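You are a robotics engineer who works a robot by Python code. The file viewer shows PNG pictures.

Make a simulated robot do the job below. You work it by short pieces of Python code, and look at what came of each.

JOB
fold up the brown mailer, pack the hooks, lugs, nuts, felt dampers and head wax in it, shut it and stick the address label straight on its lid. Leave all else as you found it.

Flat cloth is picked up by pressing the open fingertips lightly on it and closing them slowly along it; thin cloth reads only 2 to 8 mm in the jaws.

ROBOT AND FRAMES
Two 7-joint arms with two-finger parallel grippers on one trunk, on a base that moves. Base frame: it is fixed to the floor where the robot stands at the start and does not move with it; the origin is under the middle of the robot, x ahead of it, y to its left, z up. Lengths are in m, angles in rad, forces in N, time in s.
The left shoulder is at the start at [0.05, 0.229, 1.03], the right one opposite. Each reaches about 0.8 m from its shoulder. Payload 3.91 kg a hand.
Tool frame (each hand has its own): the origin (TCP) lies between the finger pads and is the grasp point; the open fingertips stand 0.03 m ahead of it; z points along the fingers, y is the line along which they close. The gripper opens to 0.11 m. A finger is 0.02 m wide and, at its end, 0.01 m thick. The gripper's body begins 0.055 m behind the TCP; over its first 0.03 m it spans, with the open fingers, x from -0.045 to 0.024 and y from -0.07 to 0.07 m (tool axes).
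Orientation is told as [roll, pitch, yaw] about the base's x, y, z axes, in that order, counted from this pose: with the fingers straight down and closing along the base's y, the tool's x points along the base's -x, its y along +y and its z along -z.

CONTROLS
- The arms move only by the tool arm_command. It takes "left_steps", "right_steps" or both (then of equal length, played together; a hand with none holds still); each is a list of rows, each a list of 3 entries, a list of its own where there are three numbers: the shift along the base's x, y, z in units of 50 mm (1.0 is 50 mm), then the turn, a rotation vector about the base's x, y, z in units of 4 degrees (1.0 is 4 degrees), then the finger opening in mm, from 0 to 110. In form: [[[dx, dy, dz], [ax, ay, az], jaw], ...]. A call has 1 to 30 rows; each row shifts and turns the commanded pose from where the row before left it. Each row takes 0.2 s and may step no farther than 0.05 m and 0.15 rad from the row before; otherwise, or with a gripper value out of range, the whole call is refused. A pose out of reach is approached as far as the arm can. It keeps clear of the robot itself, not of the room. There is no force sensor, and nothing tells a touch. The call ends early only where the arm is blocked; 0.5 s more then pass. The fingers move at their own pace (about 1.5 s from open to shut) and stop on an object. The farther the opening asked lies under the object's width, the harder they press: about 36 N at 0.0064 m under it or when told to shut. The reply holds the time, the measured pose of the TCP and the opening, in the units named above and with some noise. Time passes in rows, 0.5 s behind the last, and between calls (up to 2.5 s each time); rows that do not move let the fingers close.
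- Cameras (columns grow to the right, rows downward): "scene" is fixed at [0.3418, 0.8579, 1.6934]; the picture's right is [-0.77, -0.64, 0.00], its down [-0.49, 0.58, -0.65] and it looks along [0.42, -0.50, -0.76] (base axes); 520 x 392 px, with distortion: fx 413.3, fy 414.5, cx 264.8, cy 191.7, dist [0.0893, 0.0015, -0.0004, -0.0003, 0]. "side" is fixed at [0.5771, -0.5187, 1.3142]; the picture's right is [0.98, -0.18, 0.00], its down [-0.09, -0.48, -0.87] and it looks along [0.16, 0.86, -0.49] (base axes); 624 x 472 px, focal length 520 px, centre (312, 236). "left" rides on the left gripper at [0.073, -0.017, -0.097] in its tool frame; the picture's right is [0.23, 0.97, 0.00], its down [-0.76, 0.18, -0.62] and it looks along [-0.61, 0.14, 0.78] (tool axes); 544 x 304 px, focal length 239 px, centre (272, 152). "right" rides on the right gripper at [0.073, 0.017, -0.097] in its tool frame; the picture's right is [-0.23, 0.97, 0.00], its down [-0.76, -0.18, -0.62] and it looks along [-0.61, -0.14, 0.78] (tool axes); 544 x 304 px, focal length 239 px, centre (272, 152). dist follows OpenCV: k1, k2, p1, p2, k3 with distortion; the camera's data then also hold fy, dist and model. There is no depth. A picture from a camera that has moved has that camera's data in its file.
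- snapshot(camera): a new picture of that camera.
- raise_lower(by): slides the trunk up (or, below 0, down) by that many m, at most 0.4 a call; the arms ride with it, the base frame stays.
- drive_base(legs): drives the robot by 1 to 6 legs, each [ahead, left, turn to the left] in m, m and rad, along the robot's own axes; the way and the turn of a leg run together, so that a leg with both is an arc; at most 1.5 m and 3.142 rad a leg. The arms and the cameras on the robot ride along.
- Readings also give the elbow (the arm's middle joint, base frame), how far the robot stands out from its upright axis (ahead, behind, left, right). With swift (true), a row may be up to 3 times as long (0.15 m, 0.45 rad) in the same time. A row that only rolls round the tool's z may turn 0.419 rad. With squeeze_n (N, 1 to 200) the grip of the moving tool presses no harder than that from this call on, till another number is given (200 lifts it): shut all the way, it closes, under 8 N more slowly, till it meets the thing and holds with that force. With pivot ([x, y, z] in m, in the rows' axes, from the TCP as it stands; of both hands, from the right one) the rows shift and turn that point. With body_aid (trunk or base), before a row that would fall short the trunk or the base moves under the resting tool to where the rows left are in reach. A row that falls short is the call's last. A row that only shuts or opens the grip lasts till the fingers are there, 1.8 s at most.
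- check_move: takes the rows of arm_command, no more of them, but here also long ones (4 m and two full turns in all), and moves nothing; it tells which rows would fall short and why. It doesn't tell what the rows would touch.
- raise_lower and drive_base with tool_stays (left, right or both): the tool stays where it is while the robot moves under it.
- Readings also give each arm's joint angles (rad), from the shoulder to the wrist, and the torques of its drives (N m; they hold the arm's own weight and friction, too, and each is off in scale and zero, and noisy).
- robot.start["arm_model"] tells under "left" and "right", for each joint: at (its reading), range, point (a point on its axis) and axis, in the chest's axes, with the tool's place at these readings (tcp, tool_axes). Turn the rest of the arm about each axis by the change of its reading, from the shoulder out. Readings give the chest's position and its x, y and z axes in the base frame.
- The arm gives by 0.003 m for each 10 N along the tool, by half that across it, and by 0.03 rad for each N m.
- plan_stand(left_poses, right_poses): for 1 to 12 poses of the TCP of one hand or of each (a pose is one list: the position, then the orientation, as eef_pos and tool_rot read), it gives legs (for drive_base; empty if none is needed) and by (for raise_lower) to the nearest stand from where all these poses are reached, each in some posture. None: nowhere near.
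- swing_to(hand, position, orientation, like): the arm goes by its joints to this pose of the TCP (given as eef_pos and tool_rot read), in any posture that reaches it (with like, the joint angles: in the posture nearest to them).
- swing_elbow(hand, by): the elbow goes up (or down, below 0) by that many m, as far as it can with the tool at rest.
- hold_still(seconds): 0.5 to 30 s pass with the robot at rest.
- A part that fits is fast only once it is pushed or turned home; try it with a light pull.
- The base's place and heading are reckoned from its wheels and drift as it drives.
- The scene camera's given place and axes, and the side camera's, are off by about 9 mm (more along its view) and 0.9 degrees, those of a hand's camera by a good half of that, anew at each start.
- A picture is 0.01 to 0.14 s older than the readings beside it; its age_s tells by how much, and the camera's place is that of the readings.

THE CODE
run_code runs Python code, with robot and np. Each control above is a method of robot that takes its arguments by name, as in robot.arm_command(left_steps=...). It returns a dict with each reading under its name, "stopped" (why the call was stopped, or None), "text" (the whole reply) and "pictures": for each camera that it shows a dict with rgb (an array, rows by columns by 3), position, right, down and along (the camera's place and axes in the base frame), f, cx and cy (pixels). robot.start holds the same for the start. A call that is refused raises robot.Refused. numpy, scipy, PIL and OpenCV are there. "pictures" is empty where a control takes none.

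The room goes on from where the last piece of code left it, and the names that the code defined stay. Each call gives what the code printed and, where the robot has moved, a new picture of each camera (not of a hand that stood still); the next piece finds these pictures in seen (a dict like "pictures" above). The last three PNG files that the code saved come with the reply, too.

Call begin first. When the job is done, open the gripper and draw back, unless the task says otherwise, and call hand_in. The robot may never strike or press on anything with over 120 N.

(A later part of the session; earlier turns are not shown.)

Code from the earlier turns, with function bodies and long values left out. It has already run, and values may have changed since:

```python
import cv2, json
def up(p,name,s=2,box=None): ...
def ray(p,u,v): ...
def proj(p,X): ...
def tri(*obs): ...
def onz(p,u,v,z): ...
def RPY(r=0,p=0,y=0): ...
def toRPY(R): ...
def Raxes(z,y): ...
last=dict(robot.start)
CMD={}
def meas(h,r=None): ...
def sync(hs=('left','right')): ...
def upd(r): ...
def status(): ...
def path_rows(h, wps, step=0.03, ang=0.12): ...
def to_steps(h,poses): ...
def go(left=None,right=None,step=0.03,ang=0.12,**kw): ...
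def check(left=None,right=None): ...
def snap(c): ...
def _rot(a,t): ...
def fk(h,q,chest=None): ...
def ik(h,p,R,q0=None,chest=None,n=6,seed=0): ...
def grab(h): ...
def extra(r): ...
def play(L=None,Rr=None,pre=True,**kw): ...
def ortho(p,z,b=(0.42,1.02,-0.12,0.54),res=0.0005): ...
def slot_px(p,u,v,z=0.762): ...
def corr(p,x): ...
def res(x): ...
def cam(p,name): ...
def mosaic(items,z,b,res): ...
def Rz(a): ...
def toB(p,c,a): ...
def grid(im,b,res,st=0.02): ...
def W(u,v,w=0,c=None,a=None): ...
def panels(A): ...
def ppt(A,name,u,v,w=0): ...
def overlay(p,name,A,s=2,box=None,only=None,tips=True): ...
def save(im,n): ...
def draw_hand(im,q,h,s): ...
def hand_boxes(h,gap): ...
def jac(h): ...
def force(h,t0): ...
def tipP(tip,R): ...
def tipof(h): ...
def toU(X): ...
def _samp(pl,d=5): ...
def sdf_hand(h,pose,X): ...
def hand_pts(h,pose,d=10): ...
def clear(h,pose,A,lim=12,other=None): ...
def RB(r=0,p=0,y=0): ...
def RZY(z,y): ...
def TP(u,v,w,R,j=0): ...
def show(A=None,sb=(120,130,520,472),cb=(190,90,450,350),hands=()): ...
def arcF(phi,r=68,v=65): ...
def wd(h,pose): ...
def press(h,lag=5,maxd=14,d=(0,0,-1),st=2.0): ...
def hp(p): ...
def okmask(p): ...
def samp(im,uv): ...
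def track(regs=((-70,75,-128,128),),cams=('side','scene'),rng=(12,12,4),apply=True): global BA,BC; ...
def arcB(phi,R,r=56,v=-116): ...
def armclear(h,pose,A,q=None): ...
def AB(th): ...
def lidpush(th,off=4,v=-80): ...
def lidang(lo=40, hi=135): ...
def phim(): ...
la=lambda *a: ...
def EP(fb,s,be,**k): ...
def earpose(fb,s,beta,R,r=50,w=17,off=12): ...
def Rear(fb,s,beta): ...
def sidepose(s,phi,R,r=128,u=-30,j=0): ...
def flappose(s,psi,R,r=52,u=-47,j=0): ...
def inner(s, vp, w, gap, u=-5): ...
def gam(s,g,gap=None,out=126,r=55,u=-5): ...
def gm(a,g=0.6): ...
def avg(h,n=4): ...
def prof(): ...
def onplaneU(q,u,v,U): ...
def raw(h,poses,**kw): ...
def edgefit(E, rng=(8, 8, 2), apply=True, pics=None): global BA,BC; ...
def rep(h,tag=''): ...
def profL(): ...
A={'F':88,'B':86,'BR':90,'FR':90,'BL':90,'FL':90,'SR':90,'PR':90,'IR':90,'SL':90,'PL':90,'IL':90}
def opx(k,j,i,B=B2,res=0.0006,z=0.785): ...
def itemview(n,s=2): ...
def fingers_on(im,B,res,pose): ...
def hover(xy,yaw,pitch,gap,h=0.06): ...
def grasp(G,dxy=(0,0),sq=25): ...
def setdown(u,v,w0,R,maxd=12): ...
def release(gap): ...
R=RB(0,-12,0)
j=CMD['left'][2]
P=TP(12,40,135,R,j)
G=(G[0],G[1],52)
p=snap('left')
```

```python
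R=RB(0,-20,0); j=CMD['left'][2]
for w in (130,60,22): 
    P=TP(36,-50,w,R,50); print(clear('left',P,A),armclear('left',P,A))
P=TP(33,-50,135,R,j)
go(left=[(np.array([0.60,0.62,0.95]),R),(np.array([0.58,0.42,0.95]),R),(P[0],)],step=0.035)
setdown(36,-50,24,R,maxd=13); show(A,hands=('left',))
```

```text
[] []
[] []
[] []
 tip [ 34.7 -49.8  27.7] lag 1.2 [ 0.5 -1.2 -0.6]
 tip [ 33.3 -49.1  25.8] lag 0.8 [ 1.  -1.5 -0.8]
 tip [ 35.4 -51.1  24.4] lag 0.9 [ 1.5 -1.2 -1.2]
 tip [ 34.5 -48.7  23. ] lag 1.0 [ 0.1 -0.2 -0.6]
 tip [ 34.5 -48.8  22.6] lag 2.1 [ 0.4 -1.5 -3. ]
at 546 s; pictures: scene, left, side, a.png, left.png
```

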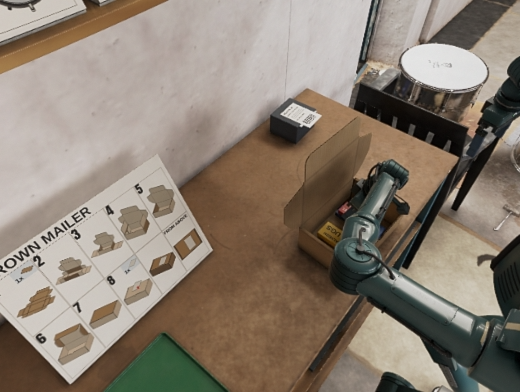

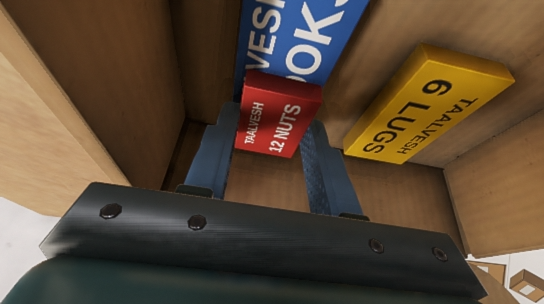

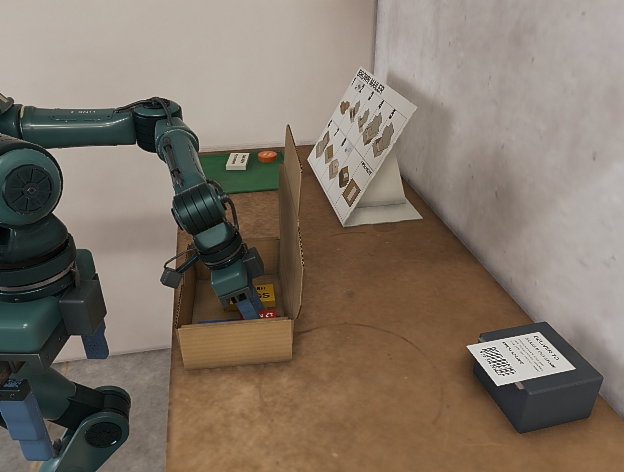

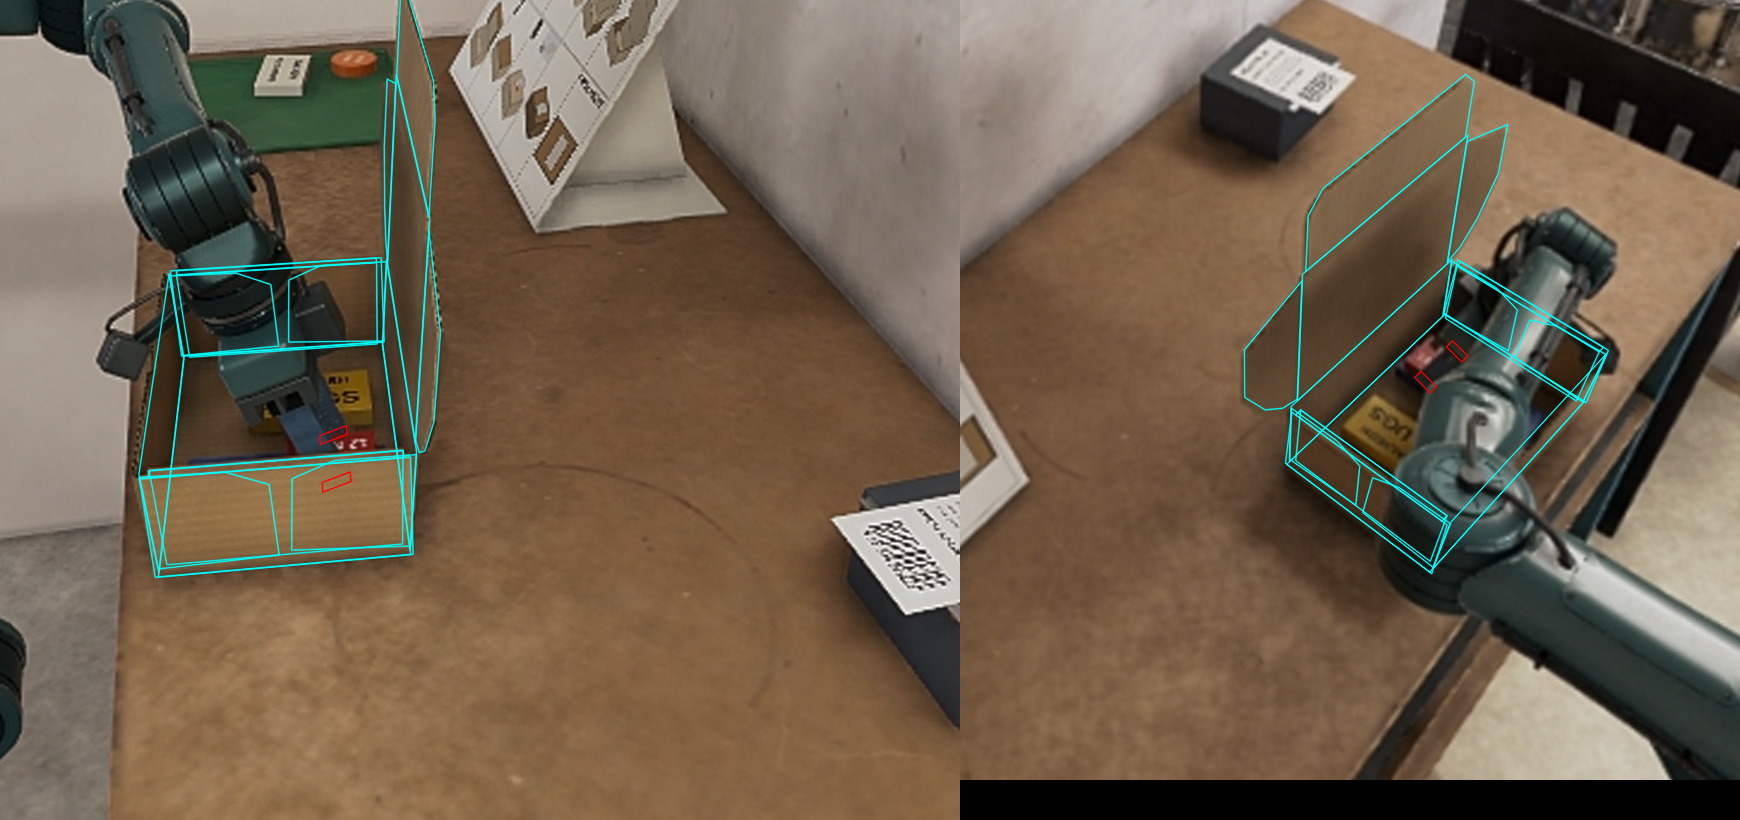

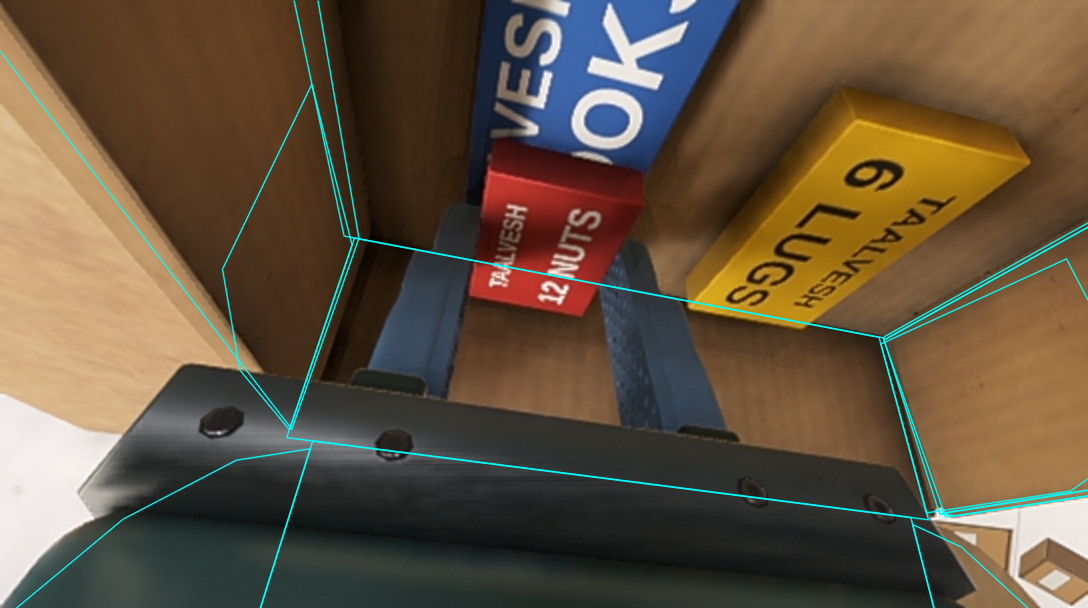

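```python
release(52)
go(left=[(np.array([0.58,0.45,0.95]),RPY(0,-20,25),70),(np.array([0.60,0.80,0.92]),RPY(0,-22,80),70)],step=0.04)
G=hover((0.621,0.9043),80,-22,70)
```

```text
left pos [0.617  0.8935 0.8601] rpy [ -0.4 -22.1  80. ] gap 0.0704 err mm [-2.   0.3  3.3] q [ 1.58  1.   -1.57  0.56  1.26 -1.35  0.99] elb [0.3421, 0.6773, 1.0356]
right pos [ 0.4193 -0.1488  0.9793] rpy [ -0.5  -0.2 -12.5] gap 0.1097 err mm [-0.7  1.2 -0.7] q [ 1.98  1.44 -1.5   2.18 -1.25  1.93 -2.13] elb [0.2102, -0.3362, 1.0575]
t 555.0 base [0.1073, 0.1981, 0.006] chest [0.107, 0.1991, 1.034]
at 555 s; pictures: scene, left, side, a.png
```

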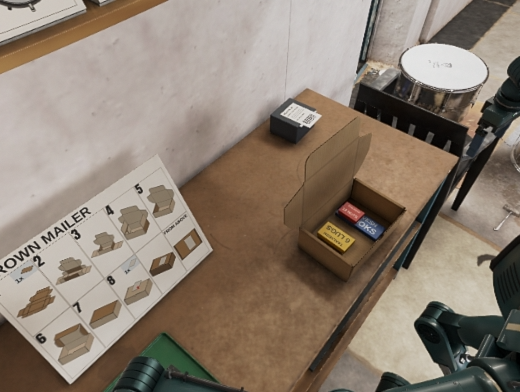

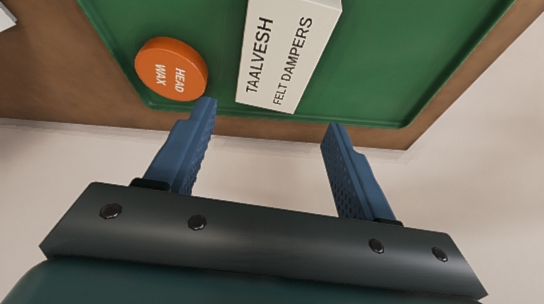

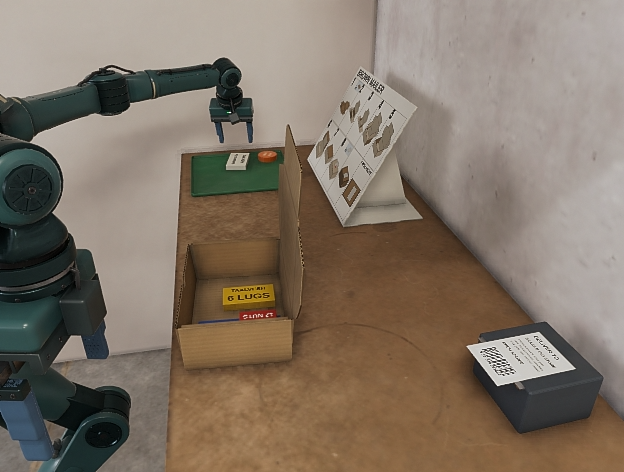

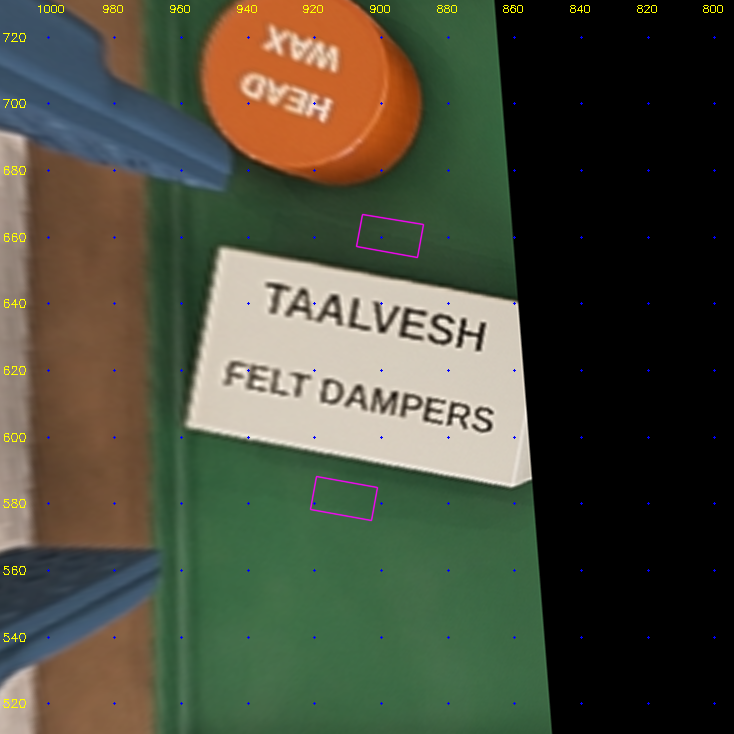

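```python
zg=grasp(G,(0.0005,0.0)); status()
p=snap('left'); save(cv2.resize(p['rgb'],None,fx=2,fy=2,interpolation=cv2.INTER_CUBIC),'a.png')
```

```text
tip z 0.7694 lag 1.4 [-0.1 -0.4 -1.1]
 tip z 0.7668 lag 0.8 [ 0.6 -0.6 -1.2]
 tip z 0.7685 lag 4.5 [ 1.3  0.8 -6.1]
gap 0.053 tip [0.6205 0.9039 0.7724]
gap 0.053
left pos [0.6169 0.8952 0.9299] rpy [ -0.2 -21.9  79.8] gap 0.053 err mm [-2.6  2.   1.6] q [ 1.76  0.95 -1.68  0.47  1.28 -1.45  0.91] elb [0.3497, 0.6703, 1.0699]
right pos [ 0.4194 -0.1488  0.9791] rpy [ -0.6  -0.2 -12.5] gap 0.1097 err mm [-0.6  1.2 -0.9] q [ 2.    1.45 -1.52  2.18 -1.25  1.93 -2.13] elb [0.2107, -0.3342, 1.0605]
t 563.6 base [0.1073, 0.1981, 0.006] chest [0.1084, 0.1998, 1.0347]
at 564 s; pictures: scene, left, side, a.png
```

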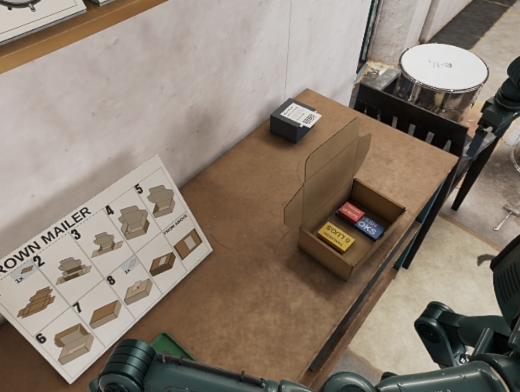

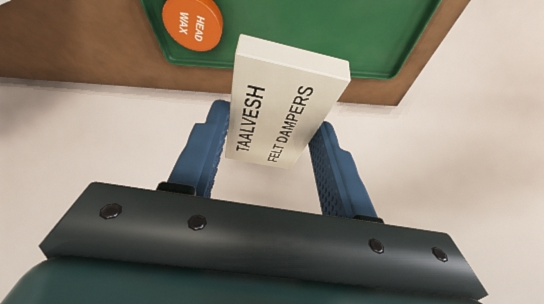

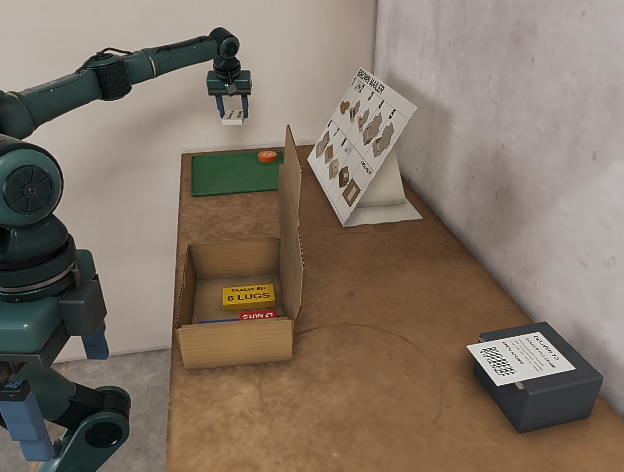

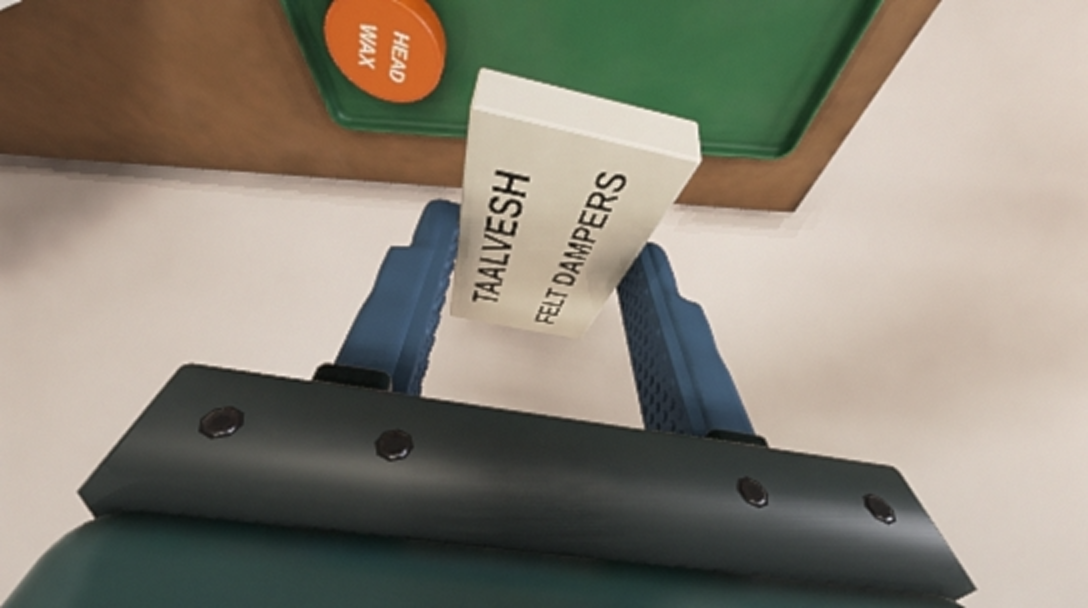

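```python
R=RB(0,-22,0); j=CMD['left'][2]
for w in (130,60,22): 
    P=TP(18,40,w,R,62); print(clear('left',P,A),armclear('left',P,A))
P=TP(16,40,135,R,j)
go(left=[(np.array([0.58,0.70,0.95]),RPY(0,-22,45)),(np.array([0.57,0.48,0.95]),R),(P[0],)],step=0.035)
setdown(18,40,26,R,maxd=13); show(A,hands=('left',))
```

```text
[] []
[] []
[] []
 tip [16.5 41.9 29.8] lag 1.4 [-0.1 -0.7  0.7]
 tip [17.6 40.8 29. ] lag 2.1 [-0.7  0.4  1. ]
at 572 s; pictures: scene, left, side, a.png, left.png
```

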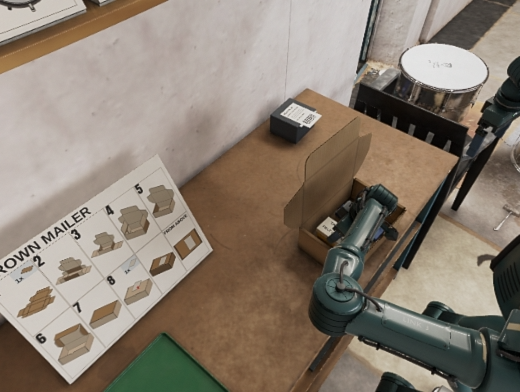

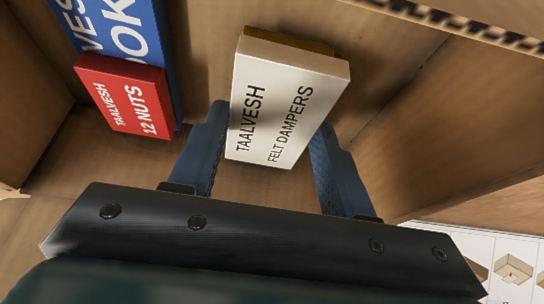

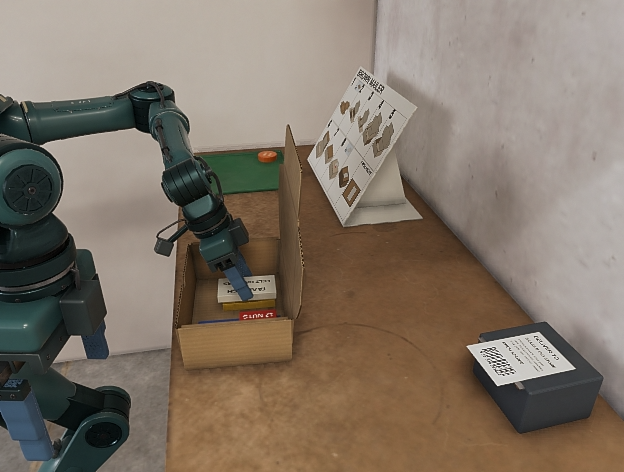

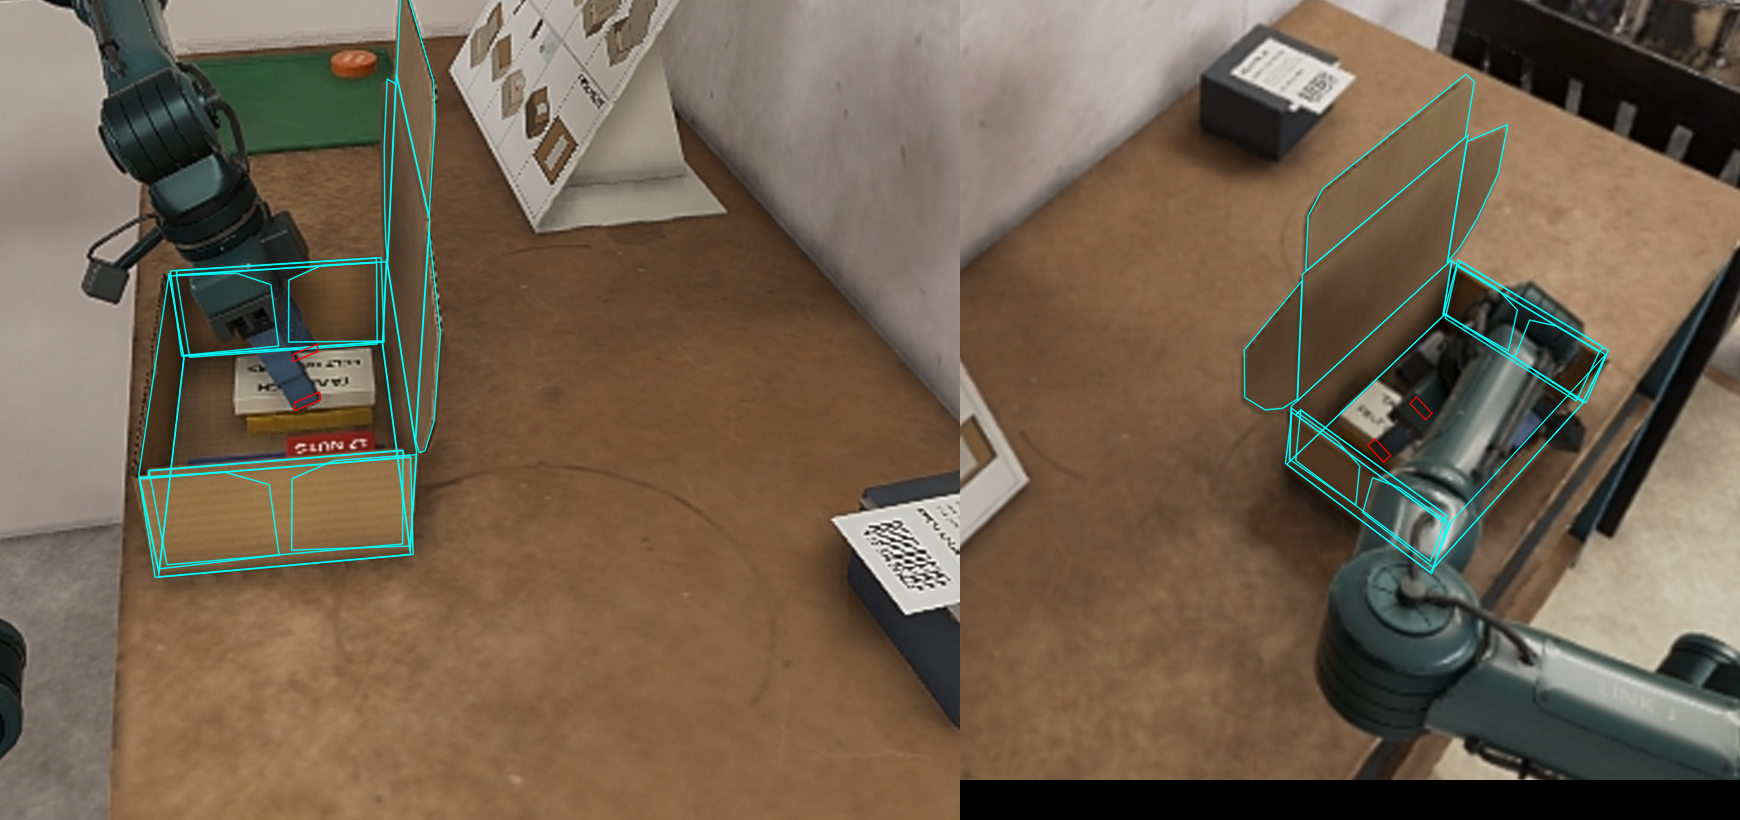

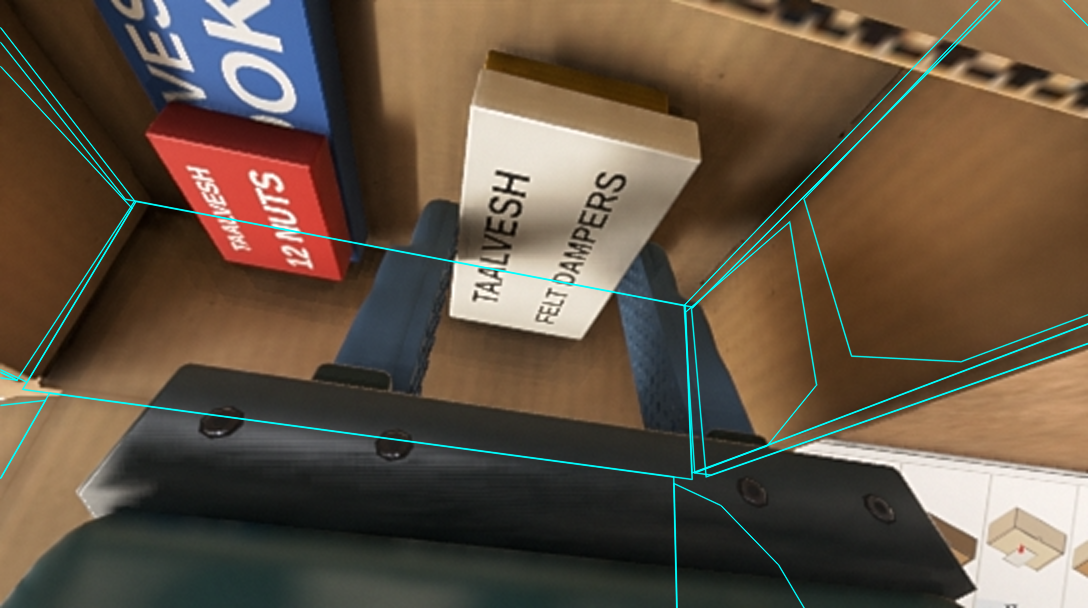

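```python
def touch(maxd=10):
    t0=np.array(last['left_joint torques'])
    for k in range(int(maxd/1.5)):
        go(left=[(CMD['left'][0]+[0,0,-0.0015],)]); e=(meas('left')[0]-CMD['left'][0])[2]*1000; F=force('left',t0)
        print(' tip',toU(tipof('left')).round(1),'lag %.1f'%e,F.round(1))
        if e>2.0 and F[2]<-2.5: return True
    return False
if touch():
    release(62)
    for pt,yw in ((-35,42),(-38,42),(-42,42)):
        Rw=RPY(0,pt,yw); 
        print(pt,wd('left',(tipP([0.7096,0.9256,0.769],Rw),Rw,70)),wd('left',(tipP([0.7096,0.9256,0.88],Rw),Rw,70)))
        check(left=[(np.array([0.58,0.45,0.95]),RPY(0,-25,25)),(np.array([0.62,0.80,0.92]),Rw),(tipP([0.7096,0.9256,0.88],Rw),),(tipP([0.7096,0.9256,0.769],Rw),)])
```

```text
tip [17.3 41.  26.9] lag 1.5 [ 2.4 -1.5 -1.2]
 tip [17.1 40.4 25.4] lag 1.5 [ 1.5 -1.6 -1. ]
 tip [17.6 40.5 24.9] lag 2.5 [ 1.5 -2.6 -2.5]
-35 0.624 0.618
left hand would fall short: row 3, 4 (row 3: the arm is stretched; short by 0.006 m and 0.0 rad; no clear posture reaches the last pose from here; it does with the base 0.1 m ahead and 0.0 to the left; with body_aid the robot looks for a place from which the rows are in reach)
-38 0.616 0.608
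left hand would fall short: row 4 (row 4: the arm is stretched; short by 0.018 m and 0.0 rad; the last pose is in reach with the trunk moved by -0.05 m; with body_aid the robot looks for a place from which the rows are in reach)
-42 0.606 0.597
every row is in reach
at 578 s; pictures: scene, left, side
```

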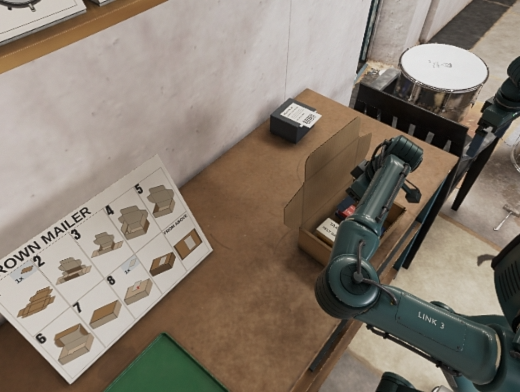

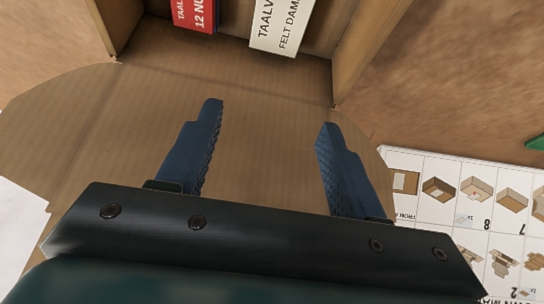

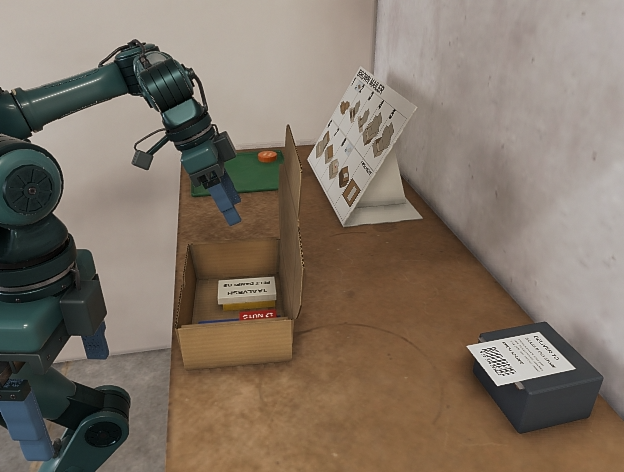

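```python
Rw=RPY(0,-42,42)
go(left=[(np.array([0.58,0.45,0.95]),RPY(0,-25,25),70),(np.array([0.62,0.80,0.92]),Rw,70)],step=0.04)
G=hover((0.7096,0.9256),42,-42,70)
```

```text
left pos [0.693  0.9123 0.854 ] rpy [ -0.  -41.8  41.6] gap 0.0701 err mm [-1.7  0.1  2.7] q [ 1.46  1.01 -1.54  0.56  1.34 -0.79  0.39] elb [0.3356, 0.6795, 1.0216]
right pos [ 0.4194 -0.1488  0.9793] rpy [ -0.5  -0.2 -12.5] gap 0.1097 err mm [-0.6  1.2 -0.7] q [ 1.92  1.46 -1.47  2.2  -1.27  1.92 -2.13] elb [0.2084, -0.3353, 1.0668]
t 583.1 base [0.1073, 0.1981, 0.006] chest [0.1066, 0.1989, 1.0424]
at 583 s; pictures: scene, left, side, a.png
```

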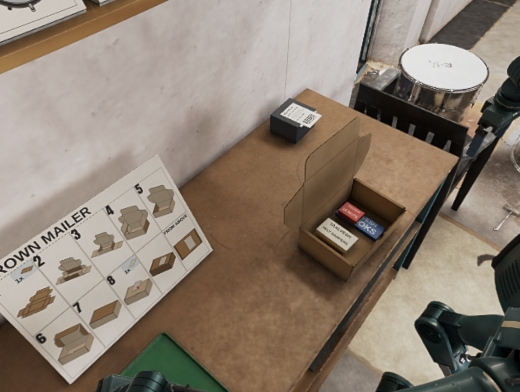

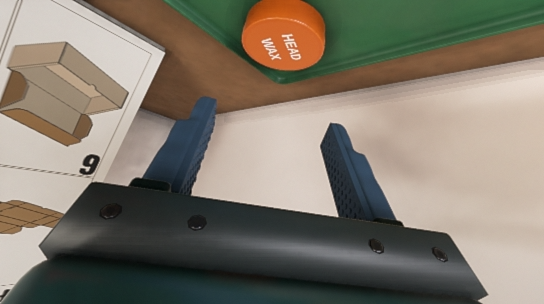

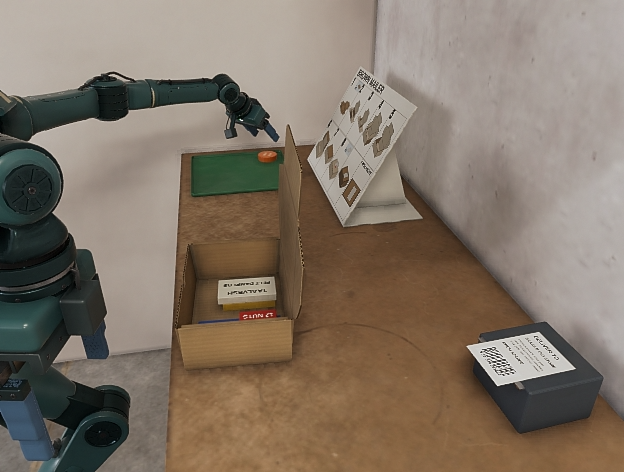

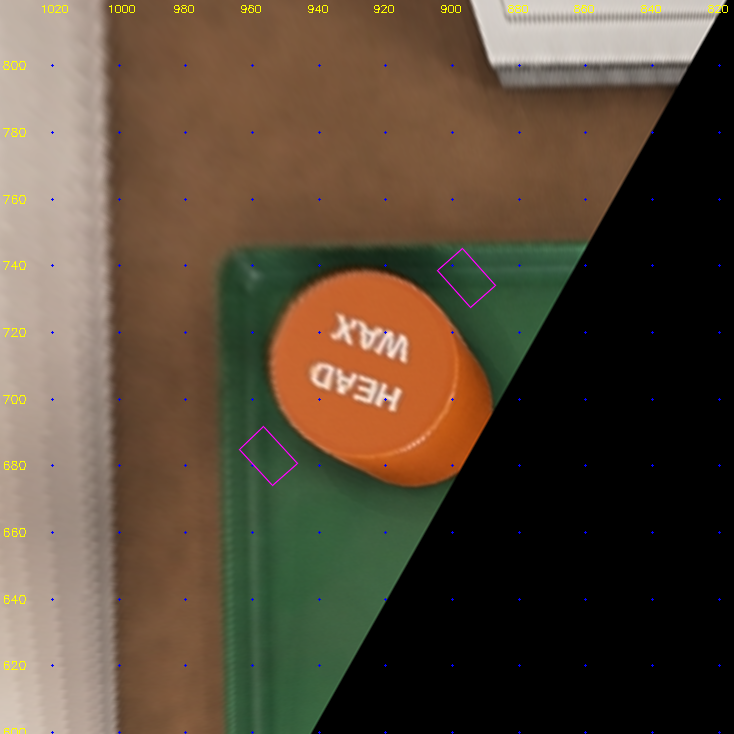

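```python
G=(G[0]+[0,0,0.006],G[1],66)
zg=grasp(G,(0.004,0.0035)); status()
p=snap('left'); save(cv2.resize(p['rgb'],None,fx=2,fy=2,interpolation=cv2.INTER_CUBIC),'a.png')
```

```text
tip z 0.7766 lag 2.7 [ 0.9  1.5 -1.1]
gap 0.0531 tip [0.7121 0.9307 0.7811]
gap 0.0531
left pos [0.7009 0.9184 0.9348] rpy [  0.1 -41.9  41.9] gap 0.0531 err mm [2.2 2.7 3.8] q [ 1.61  0.93 -1.45  0.4   1.27 -0.94  0.25] elb [0.3584, 0.6653, 1.0514]
right pos [ 0.4195 -0.1487  0.9793] rpy [ -0.5  -0.2 -12.5] gap 0.1097 err mm [-0.5  1.3 -0.7] q [ 1.92  1.46 -1.47  2.2  -1.27  1.92 -2.13] elb [0.2124, -0.3372, 1.0642]
t 590.3 base [0.1073, 0.1981, 0.006] chest [0.1066, 0.199, 1.0424]
at 590 s; pictures: scene, left, side, a.png
```

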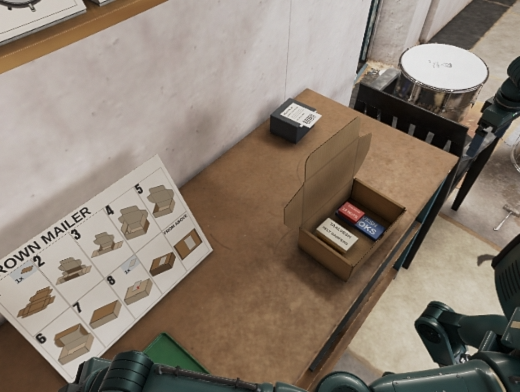

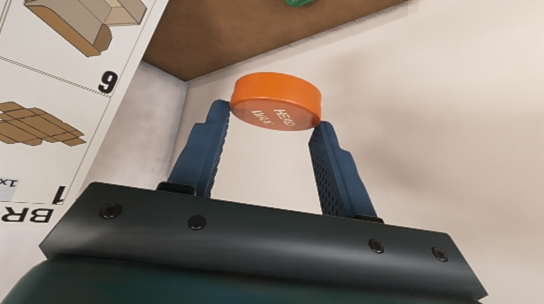

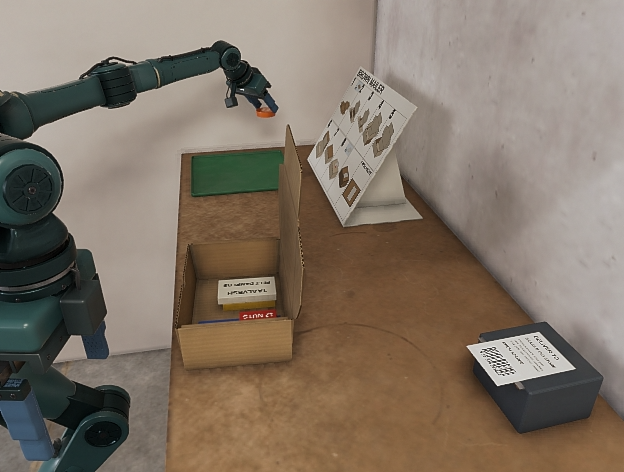

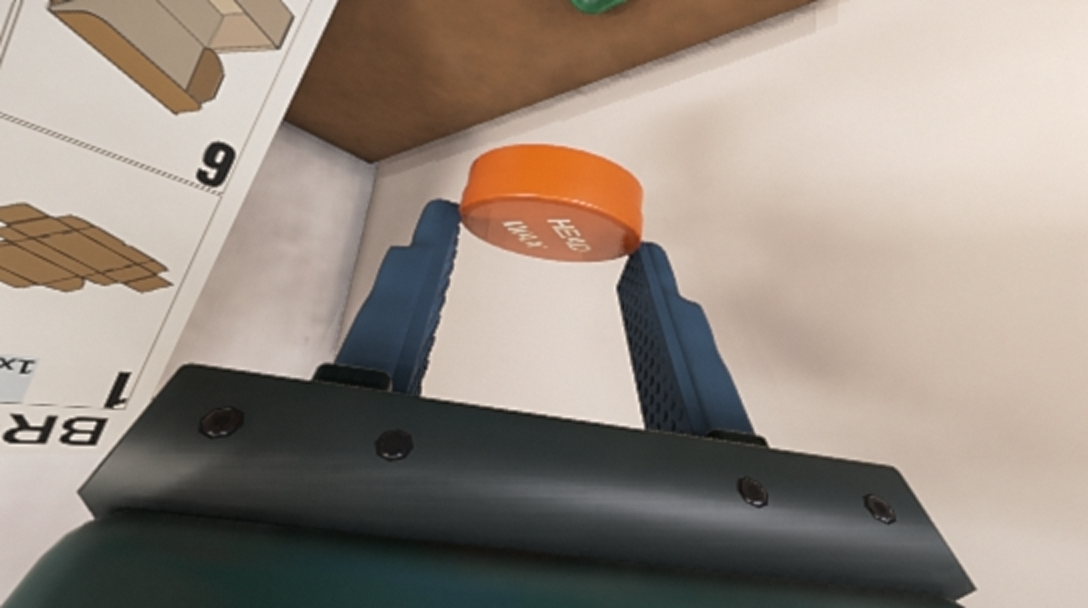

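```python
Rw=CMD['left'][1]
go(left=[(tipP([0.700,0.918,0.86],Rw),),(tipP([0.690,0.908,0.797],Rw),)],step=0.012)
go(left=[(tipP([0.60,0.84,0.795],Rw),)],step=0.012)
go(left=[(tipP([0.60,0.84,0.785],Rw),)],step=0.005); print(last['left_finger_gap'])
t0=np.array(last['left_joint torques'])
for k in range(5):
    go(left=[(CMD['left'][0]+[0,0,-0.0015],)]); e=(meas('left')[0]-CMD['left'][0])[2]*1000; F=force('left',t0)
    print(tipof('left').round(4),'lag %.1f'%e,F.round(1),last['left_finger_gap'])
    if tipof('left')[2]<0.780 or (e>2 and F[2]<-3): break
```

```text
0.0531
[0.598  0.8401 0.7865] lag 3.1 [-3.9 -2.6  2.6] 0.0531
[0.5975 0.8401 0.7858] lag 3.9 [-0.8 -0.6  0.3] 0.0531
[0.5987 0.8401 0.7828] lag 2.4 [0.2 0.2 0.3] 0.0531
[0.5981 0.8411 0.7817] lag 2.8 [-0.2 -0.1 -0.5] 0.0531
[0.5984 0.8401 0.7808] lag 3.4 [-3.  -1.2  0.9] 0.0531
at 599 s; pictures: scene, left, side
```

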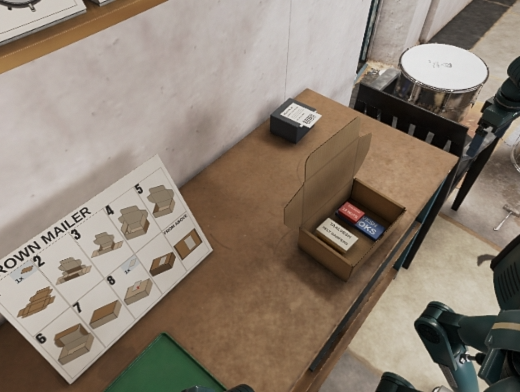

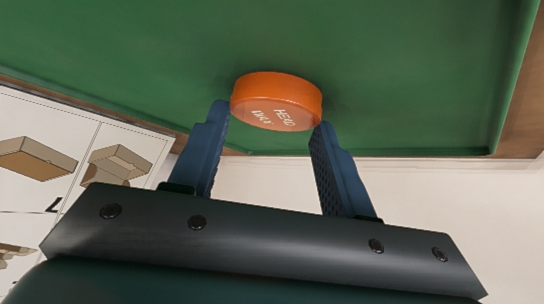

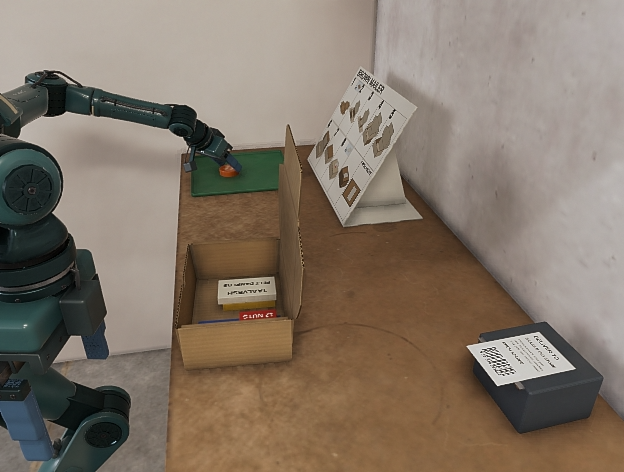

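```python
go(left=[(CMD['left'][0]+[0,0,-0.002],)]); print(tipof('left').round(4))
go(left=[(None,None,72)]); go(left=[(None,None,72)]*2)
go(left=[(CMD['left'][0]+[0,0,0.05],)],step=0.015)
G=hover((0.596,0.838),42,-10,72)
```

```text
[0.5984 0.8402 0.7809]
left pos [0.5908 0.8348 0.8607] rpy [ -0.1 -10.   41.9] gap 0.072 err mm [-1.3  0.3  2.2] q [ 1.45  1.21 -1.35  0.94  1.4  -1.48  0.45] elb [0.2835, 0.7105, 1.031]
right pos [ 0.4202 -0.1505  0.9787] rpy [ -0.5  -0.2 -12.5] gap 0.1097 err mm [ 0.2 -0.5 -1.3] q [ 1.87  1.45 -1.41  2.2  -1.27  1.92 -2.13] elb [0.2138, -0.3343, 1.0621]
t 603.6 base [0.1073, 0.1981, 0.006] chest [0.1066, 0.1988, 1.0404]
at 604 s; pictures: scene, left, side, a.png
```

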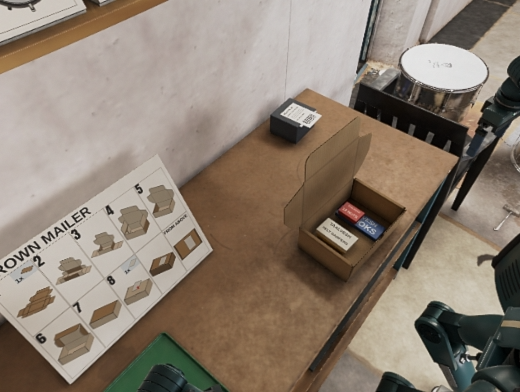

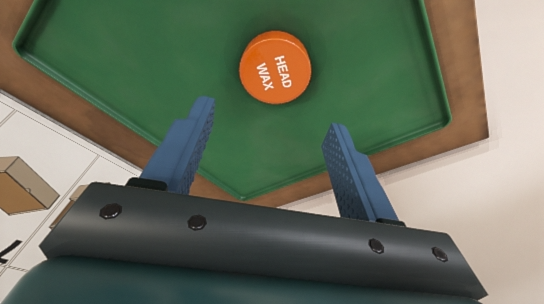

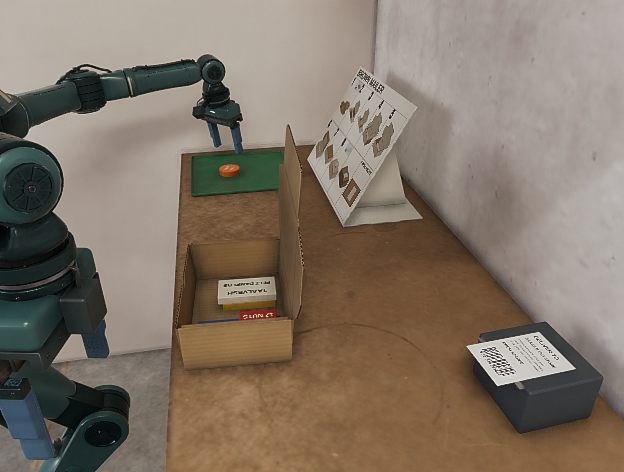

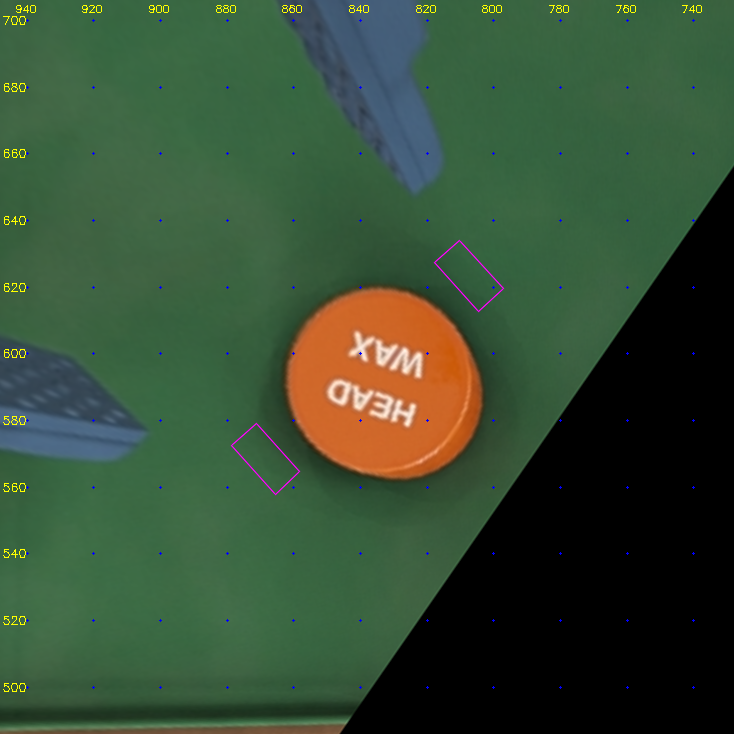

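```python
zg=grasp(G,(-0.0025,-0.003)); status()
R=RB(0,-10,0)
for w in (130,60,20): 
    P=TP(-24,-50,w,R,62); print(clear('left',P,A),armclear('left',P,A),wd('left',P))
```

```text
tip z 0.7696 lag 1.6 [ 1.2  1.  -0.7]
 tip z 0.7698 lag 3.8 [ 1.4  1.  -0.3]
gap 0.0533 tip [0.5913 0.8357 0.7753]
gap 0.0532
left pos [0.5892 0.8312 0.9338] rpy [ 0.1 -9.9 41.9] gap 0.0532 err mm [-0.4 -0.3  2.5] q [ 1.59  1.18 -1.27  0.92  1.31 -1.67  0.43] elb [0.2903, 0.7076, 1.0482]
right pos [ 0.4197 -0.1507  0.9779] rpy [ -0.6  -0.2 -12.5] gap 0.1097 err mm [-0.3 -0.7 -2.1] q [ 1.85  1.45 -1.38  2.19 -1.26  1.93 -2.13] elb [0.2135, -0.3323, 1.0564]
t 611.2 base [0.1073, 0.1981, 0.006] chest [0.1077, 0.1984, 1.0405]
[] [] 0.46
[] [] 0.455
[] [] 0.457
at 611 s; pictures: scene, left, side
```

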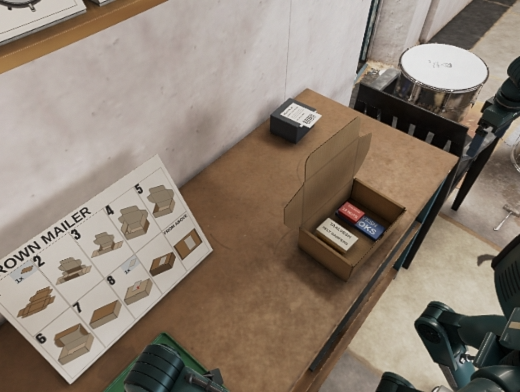

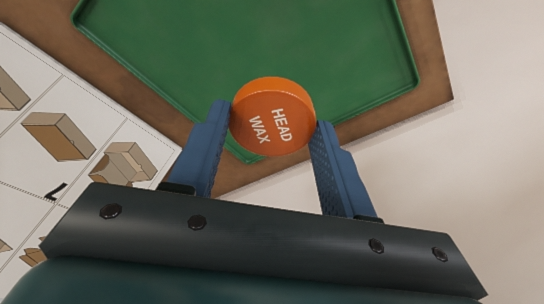

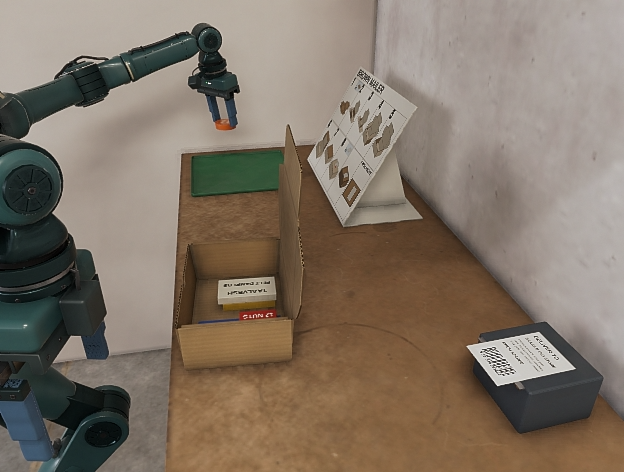

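```python
Rw=CMD['left'][1]; c=tipof('left').copy(); c[:2]=[0.5925,0.835]
go(left=[(tipP([c[0],c[1],0.795],Rw),)],step=0.02); go(left=[(tipP([c[0],c[1],0.776],Rw),)],step=0.006)
for k in range(4):
    dz=tipof('left')[2]-0.7753; print(tipof('left').round(4))
    if dz<0.0007: break
    go(left=[(CMD['left'][0]-[0,0,min(dz,0.002)],)])
go(left=[(None,None,66)]); go(left=[(None,None,66)])
for k in range(6):
    dz=tipof('left')[2]-0.768; print(tipof('left').round(4),(meas('left')[0]-CMD['left'][0]).round(4))
    if dz<0.001 or (meas('left')[0]-CMD['left'][0])[2]>0.006: break
    go(left=[(CMD['left'][0]-[0,0,min(dz,0.003)],)])
go(left=[(None,None,0)],squeeze_n=25); go(left=[(None,None,0)]*2); zg=tipof('left')[2]; print('gap',last['left_finger_gap'],tipof('left'))
go(left=[(CMD['left'][0]+[0,0,0.03],)],step=0.01); go(left=[(CMD['left'][0]+[0,0,0.10],)],step=0.025); status()
```

```text
[0.5923 0.835  0.7788]
[0.591  0.8373 0.7778]
[0.5905 0.8362 0.7754]
[0.5911 0.8355 0.7733] [-0.0014  0.0005  0.0013]
[0.5902 0.8362 0.7711] [-0.0023  0.0012  0.0021]
[0.5906 0.8371 0.7689] [-0.0019  0.0021  0.0029]
gap 0.0538 [0.5906 0.8371 0.769 ]
left pos [0.5853 0.8328 0.9278] rpy [ -0.1 -10.   41.8] gap 0.0538 err mm [-3.3  1.3  2.3] q [ 1.56  1.2  -1.25  0.94  1.31 -1.66  0.43] elb [0.2856, 0.7096, 1.043]
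right pos [ 0.4197 -0.1507  0.9781] rpy [ -0.6  -0.2 -12.5] gap 0.1097 err mm [-0.3 -0.7 -1.9] q [ 1.85  1.45 -1.38  2.19 -1.26  1.93 -2.12] elb [0.2135, -0.3345, 1.059]
t 622.6 base [0.1073, 0.1981, 0.006] chest [0.1077, 0.1984, 1.0404]
at 623 s; pictures: scene, left, side
```

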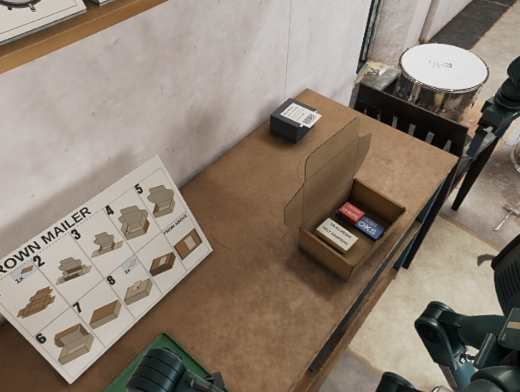

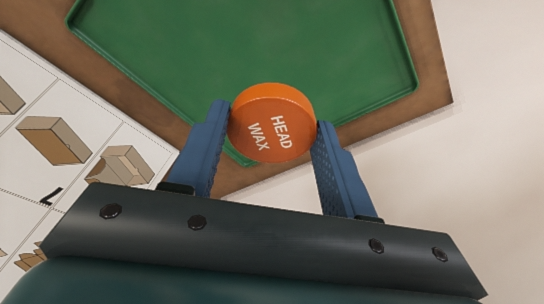

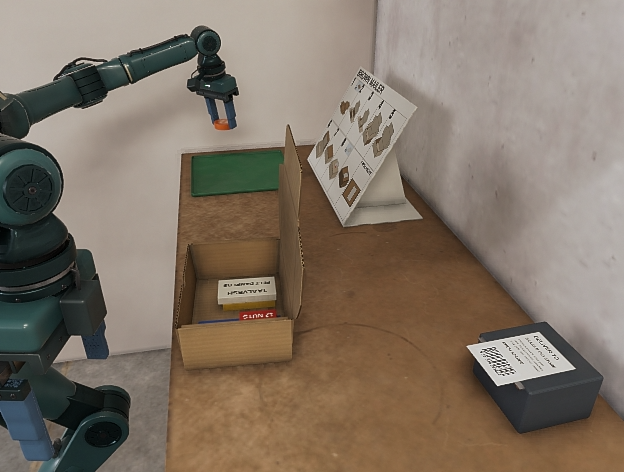

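```python
R=RB(0,-10,0); j=CMD['left'][2]
P=TP(-26,-50,135,R,j)
go(left=[(np.array([0.57,0.65,0.95]),RPY(0,-10,20)),(np.array([0.56,0.45,0.95]),R),(P[0],)],step=0.035)
go(left=[TP(-26,-50,42,R,j)],step=0.02); print(toU(tipof('left'))); show(A,hands=('left',))
```

```text
[-27.4405 -49.5048  46.0478]
at 629 s; pictures: scene, left, side, a.png, left.png
```

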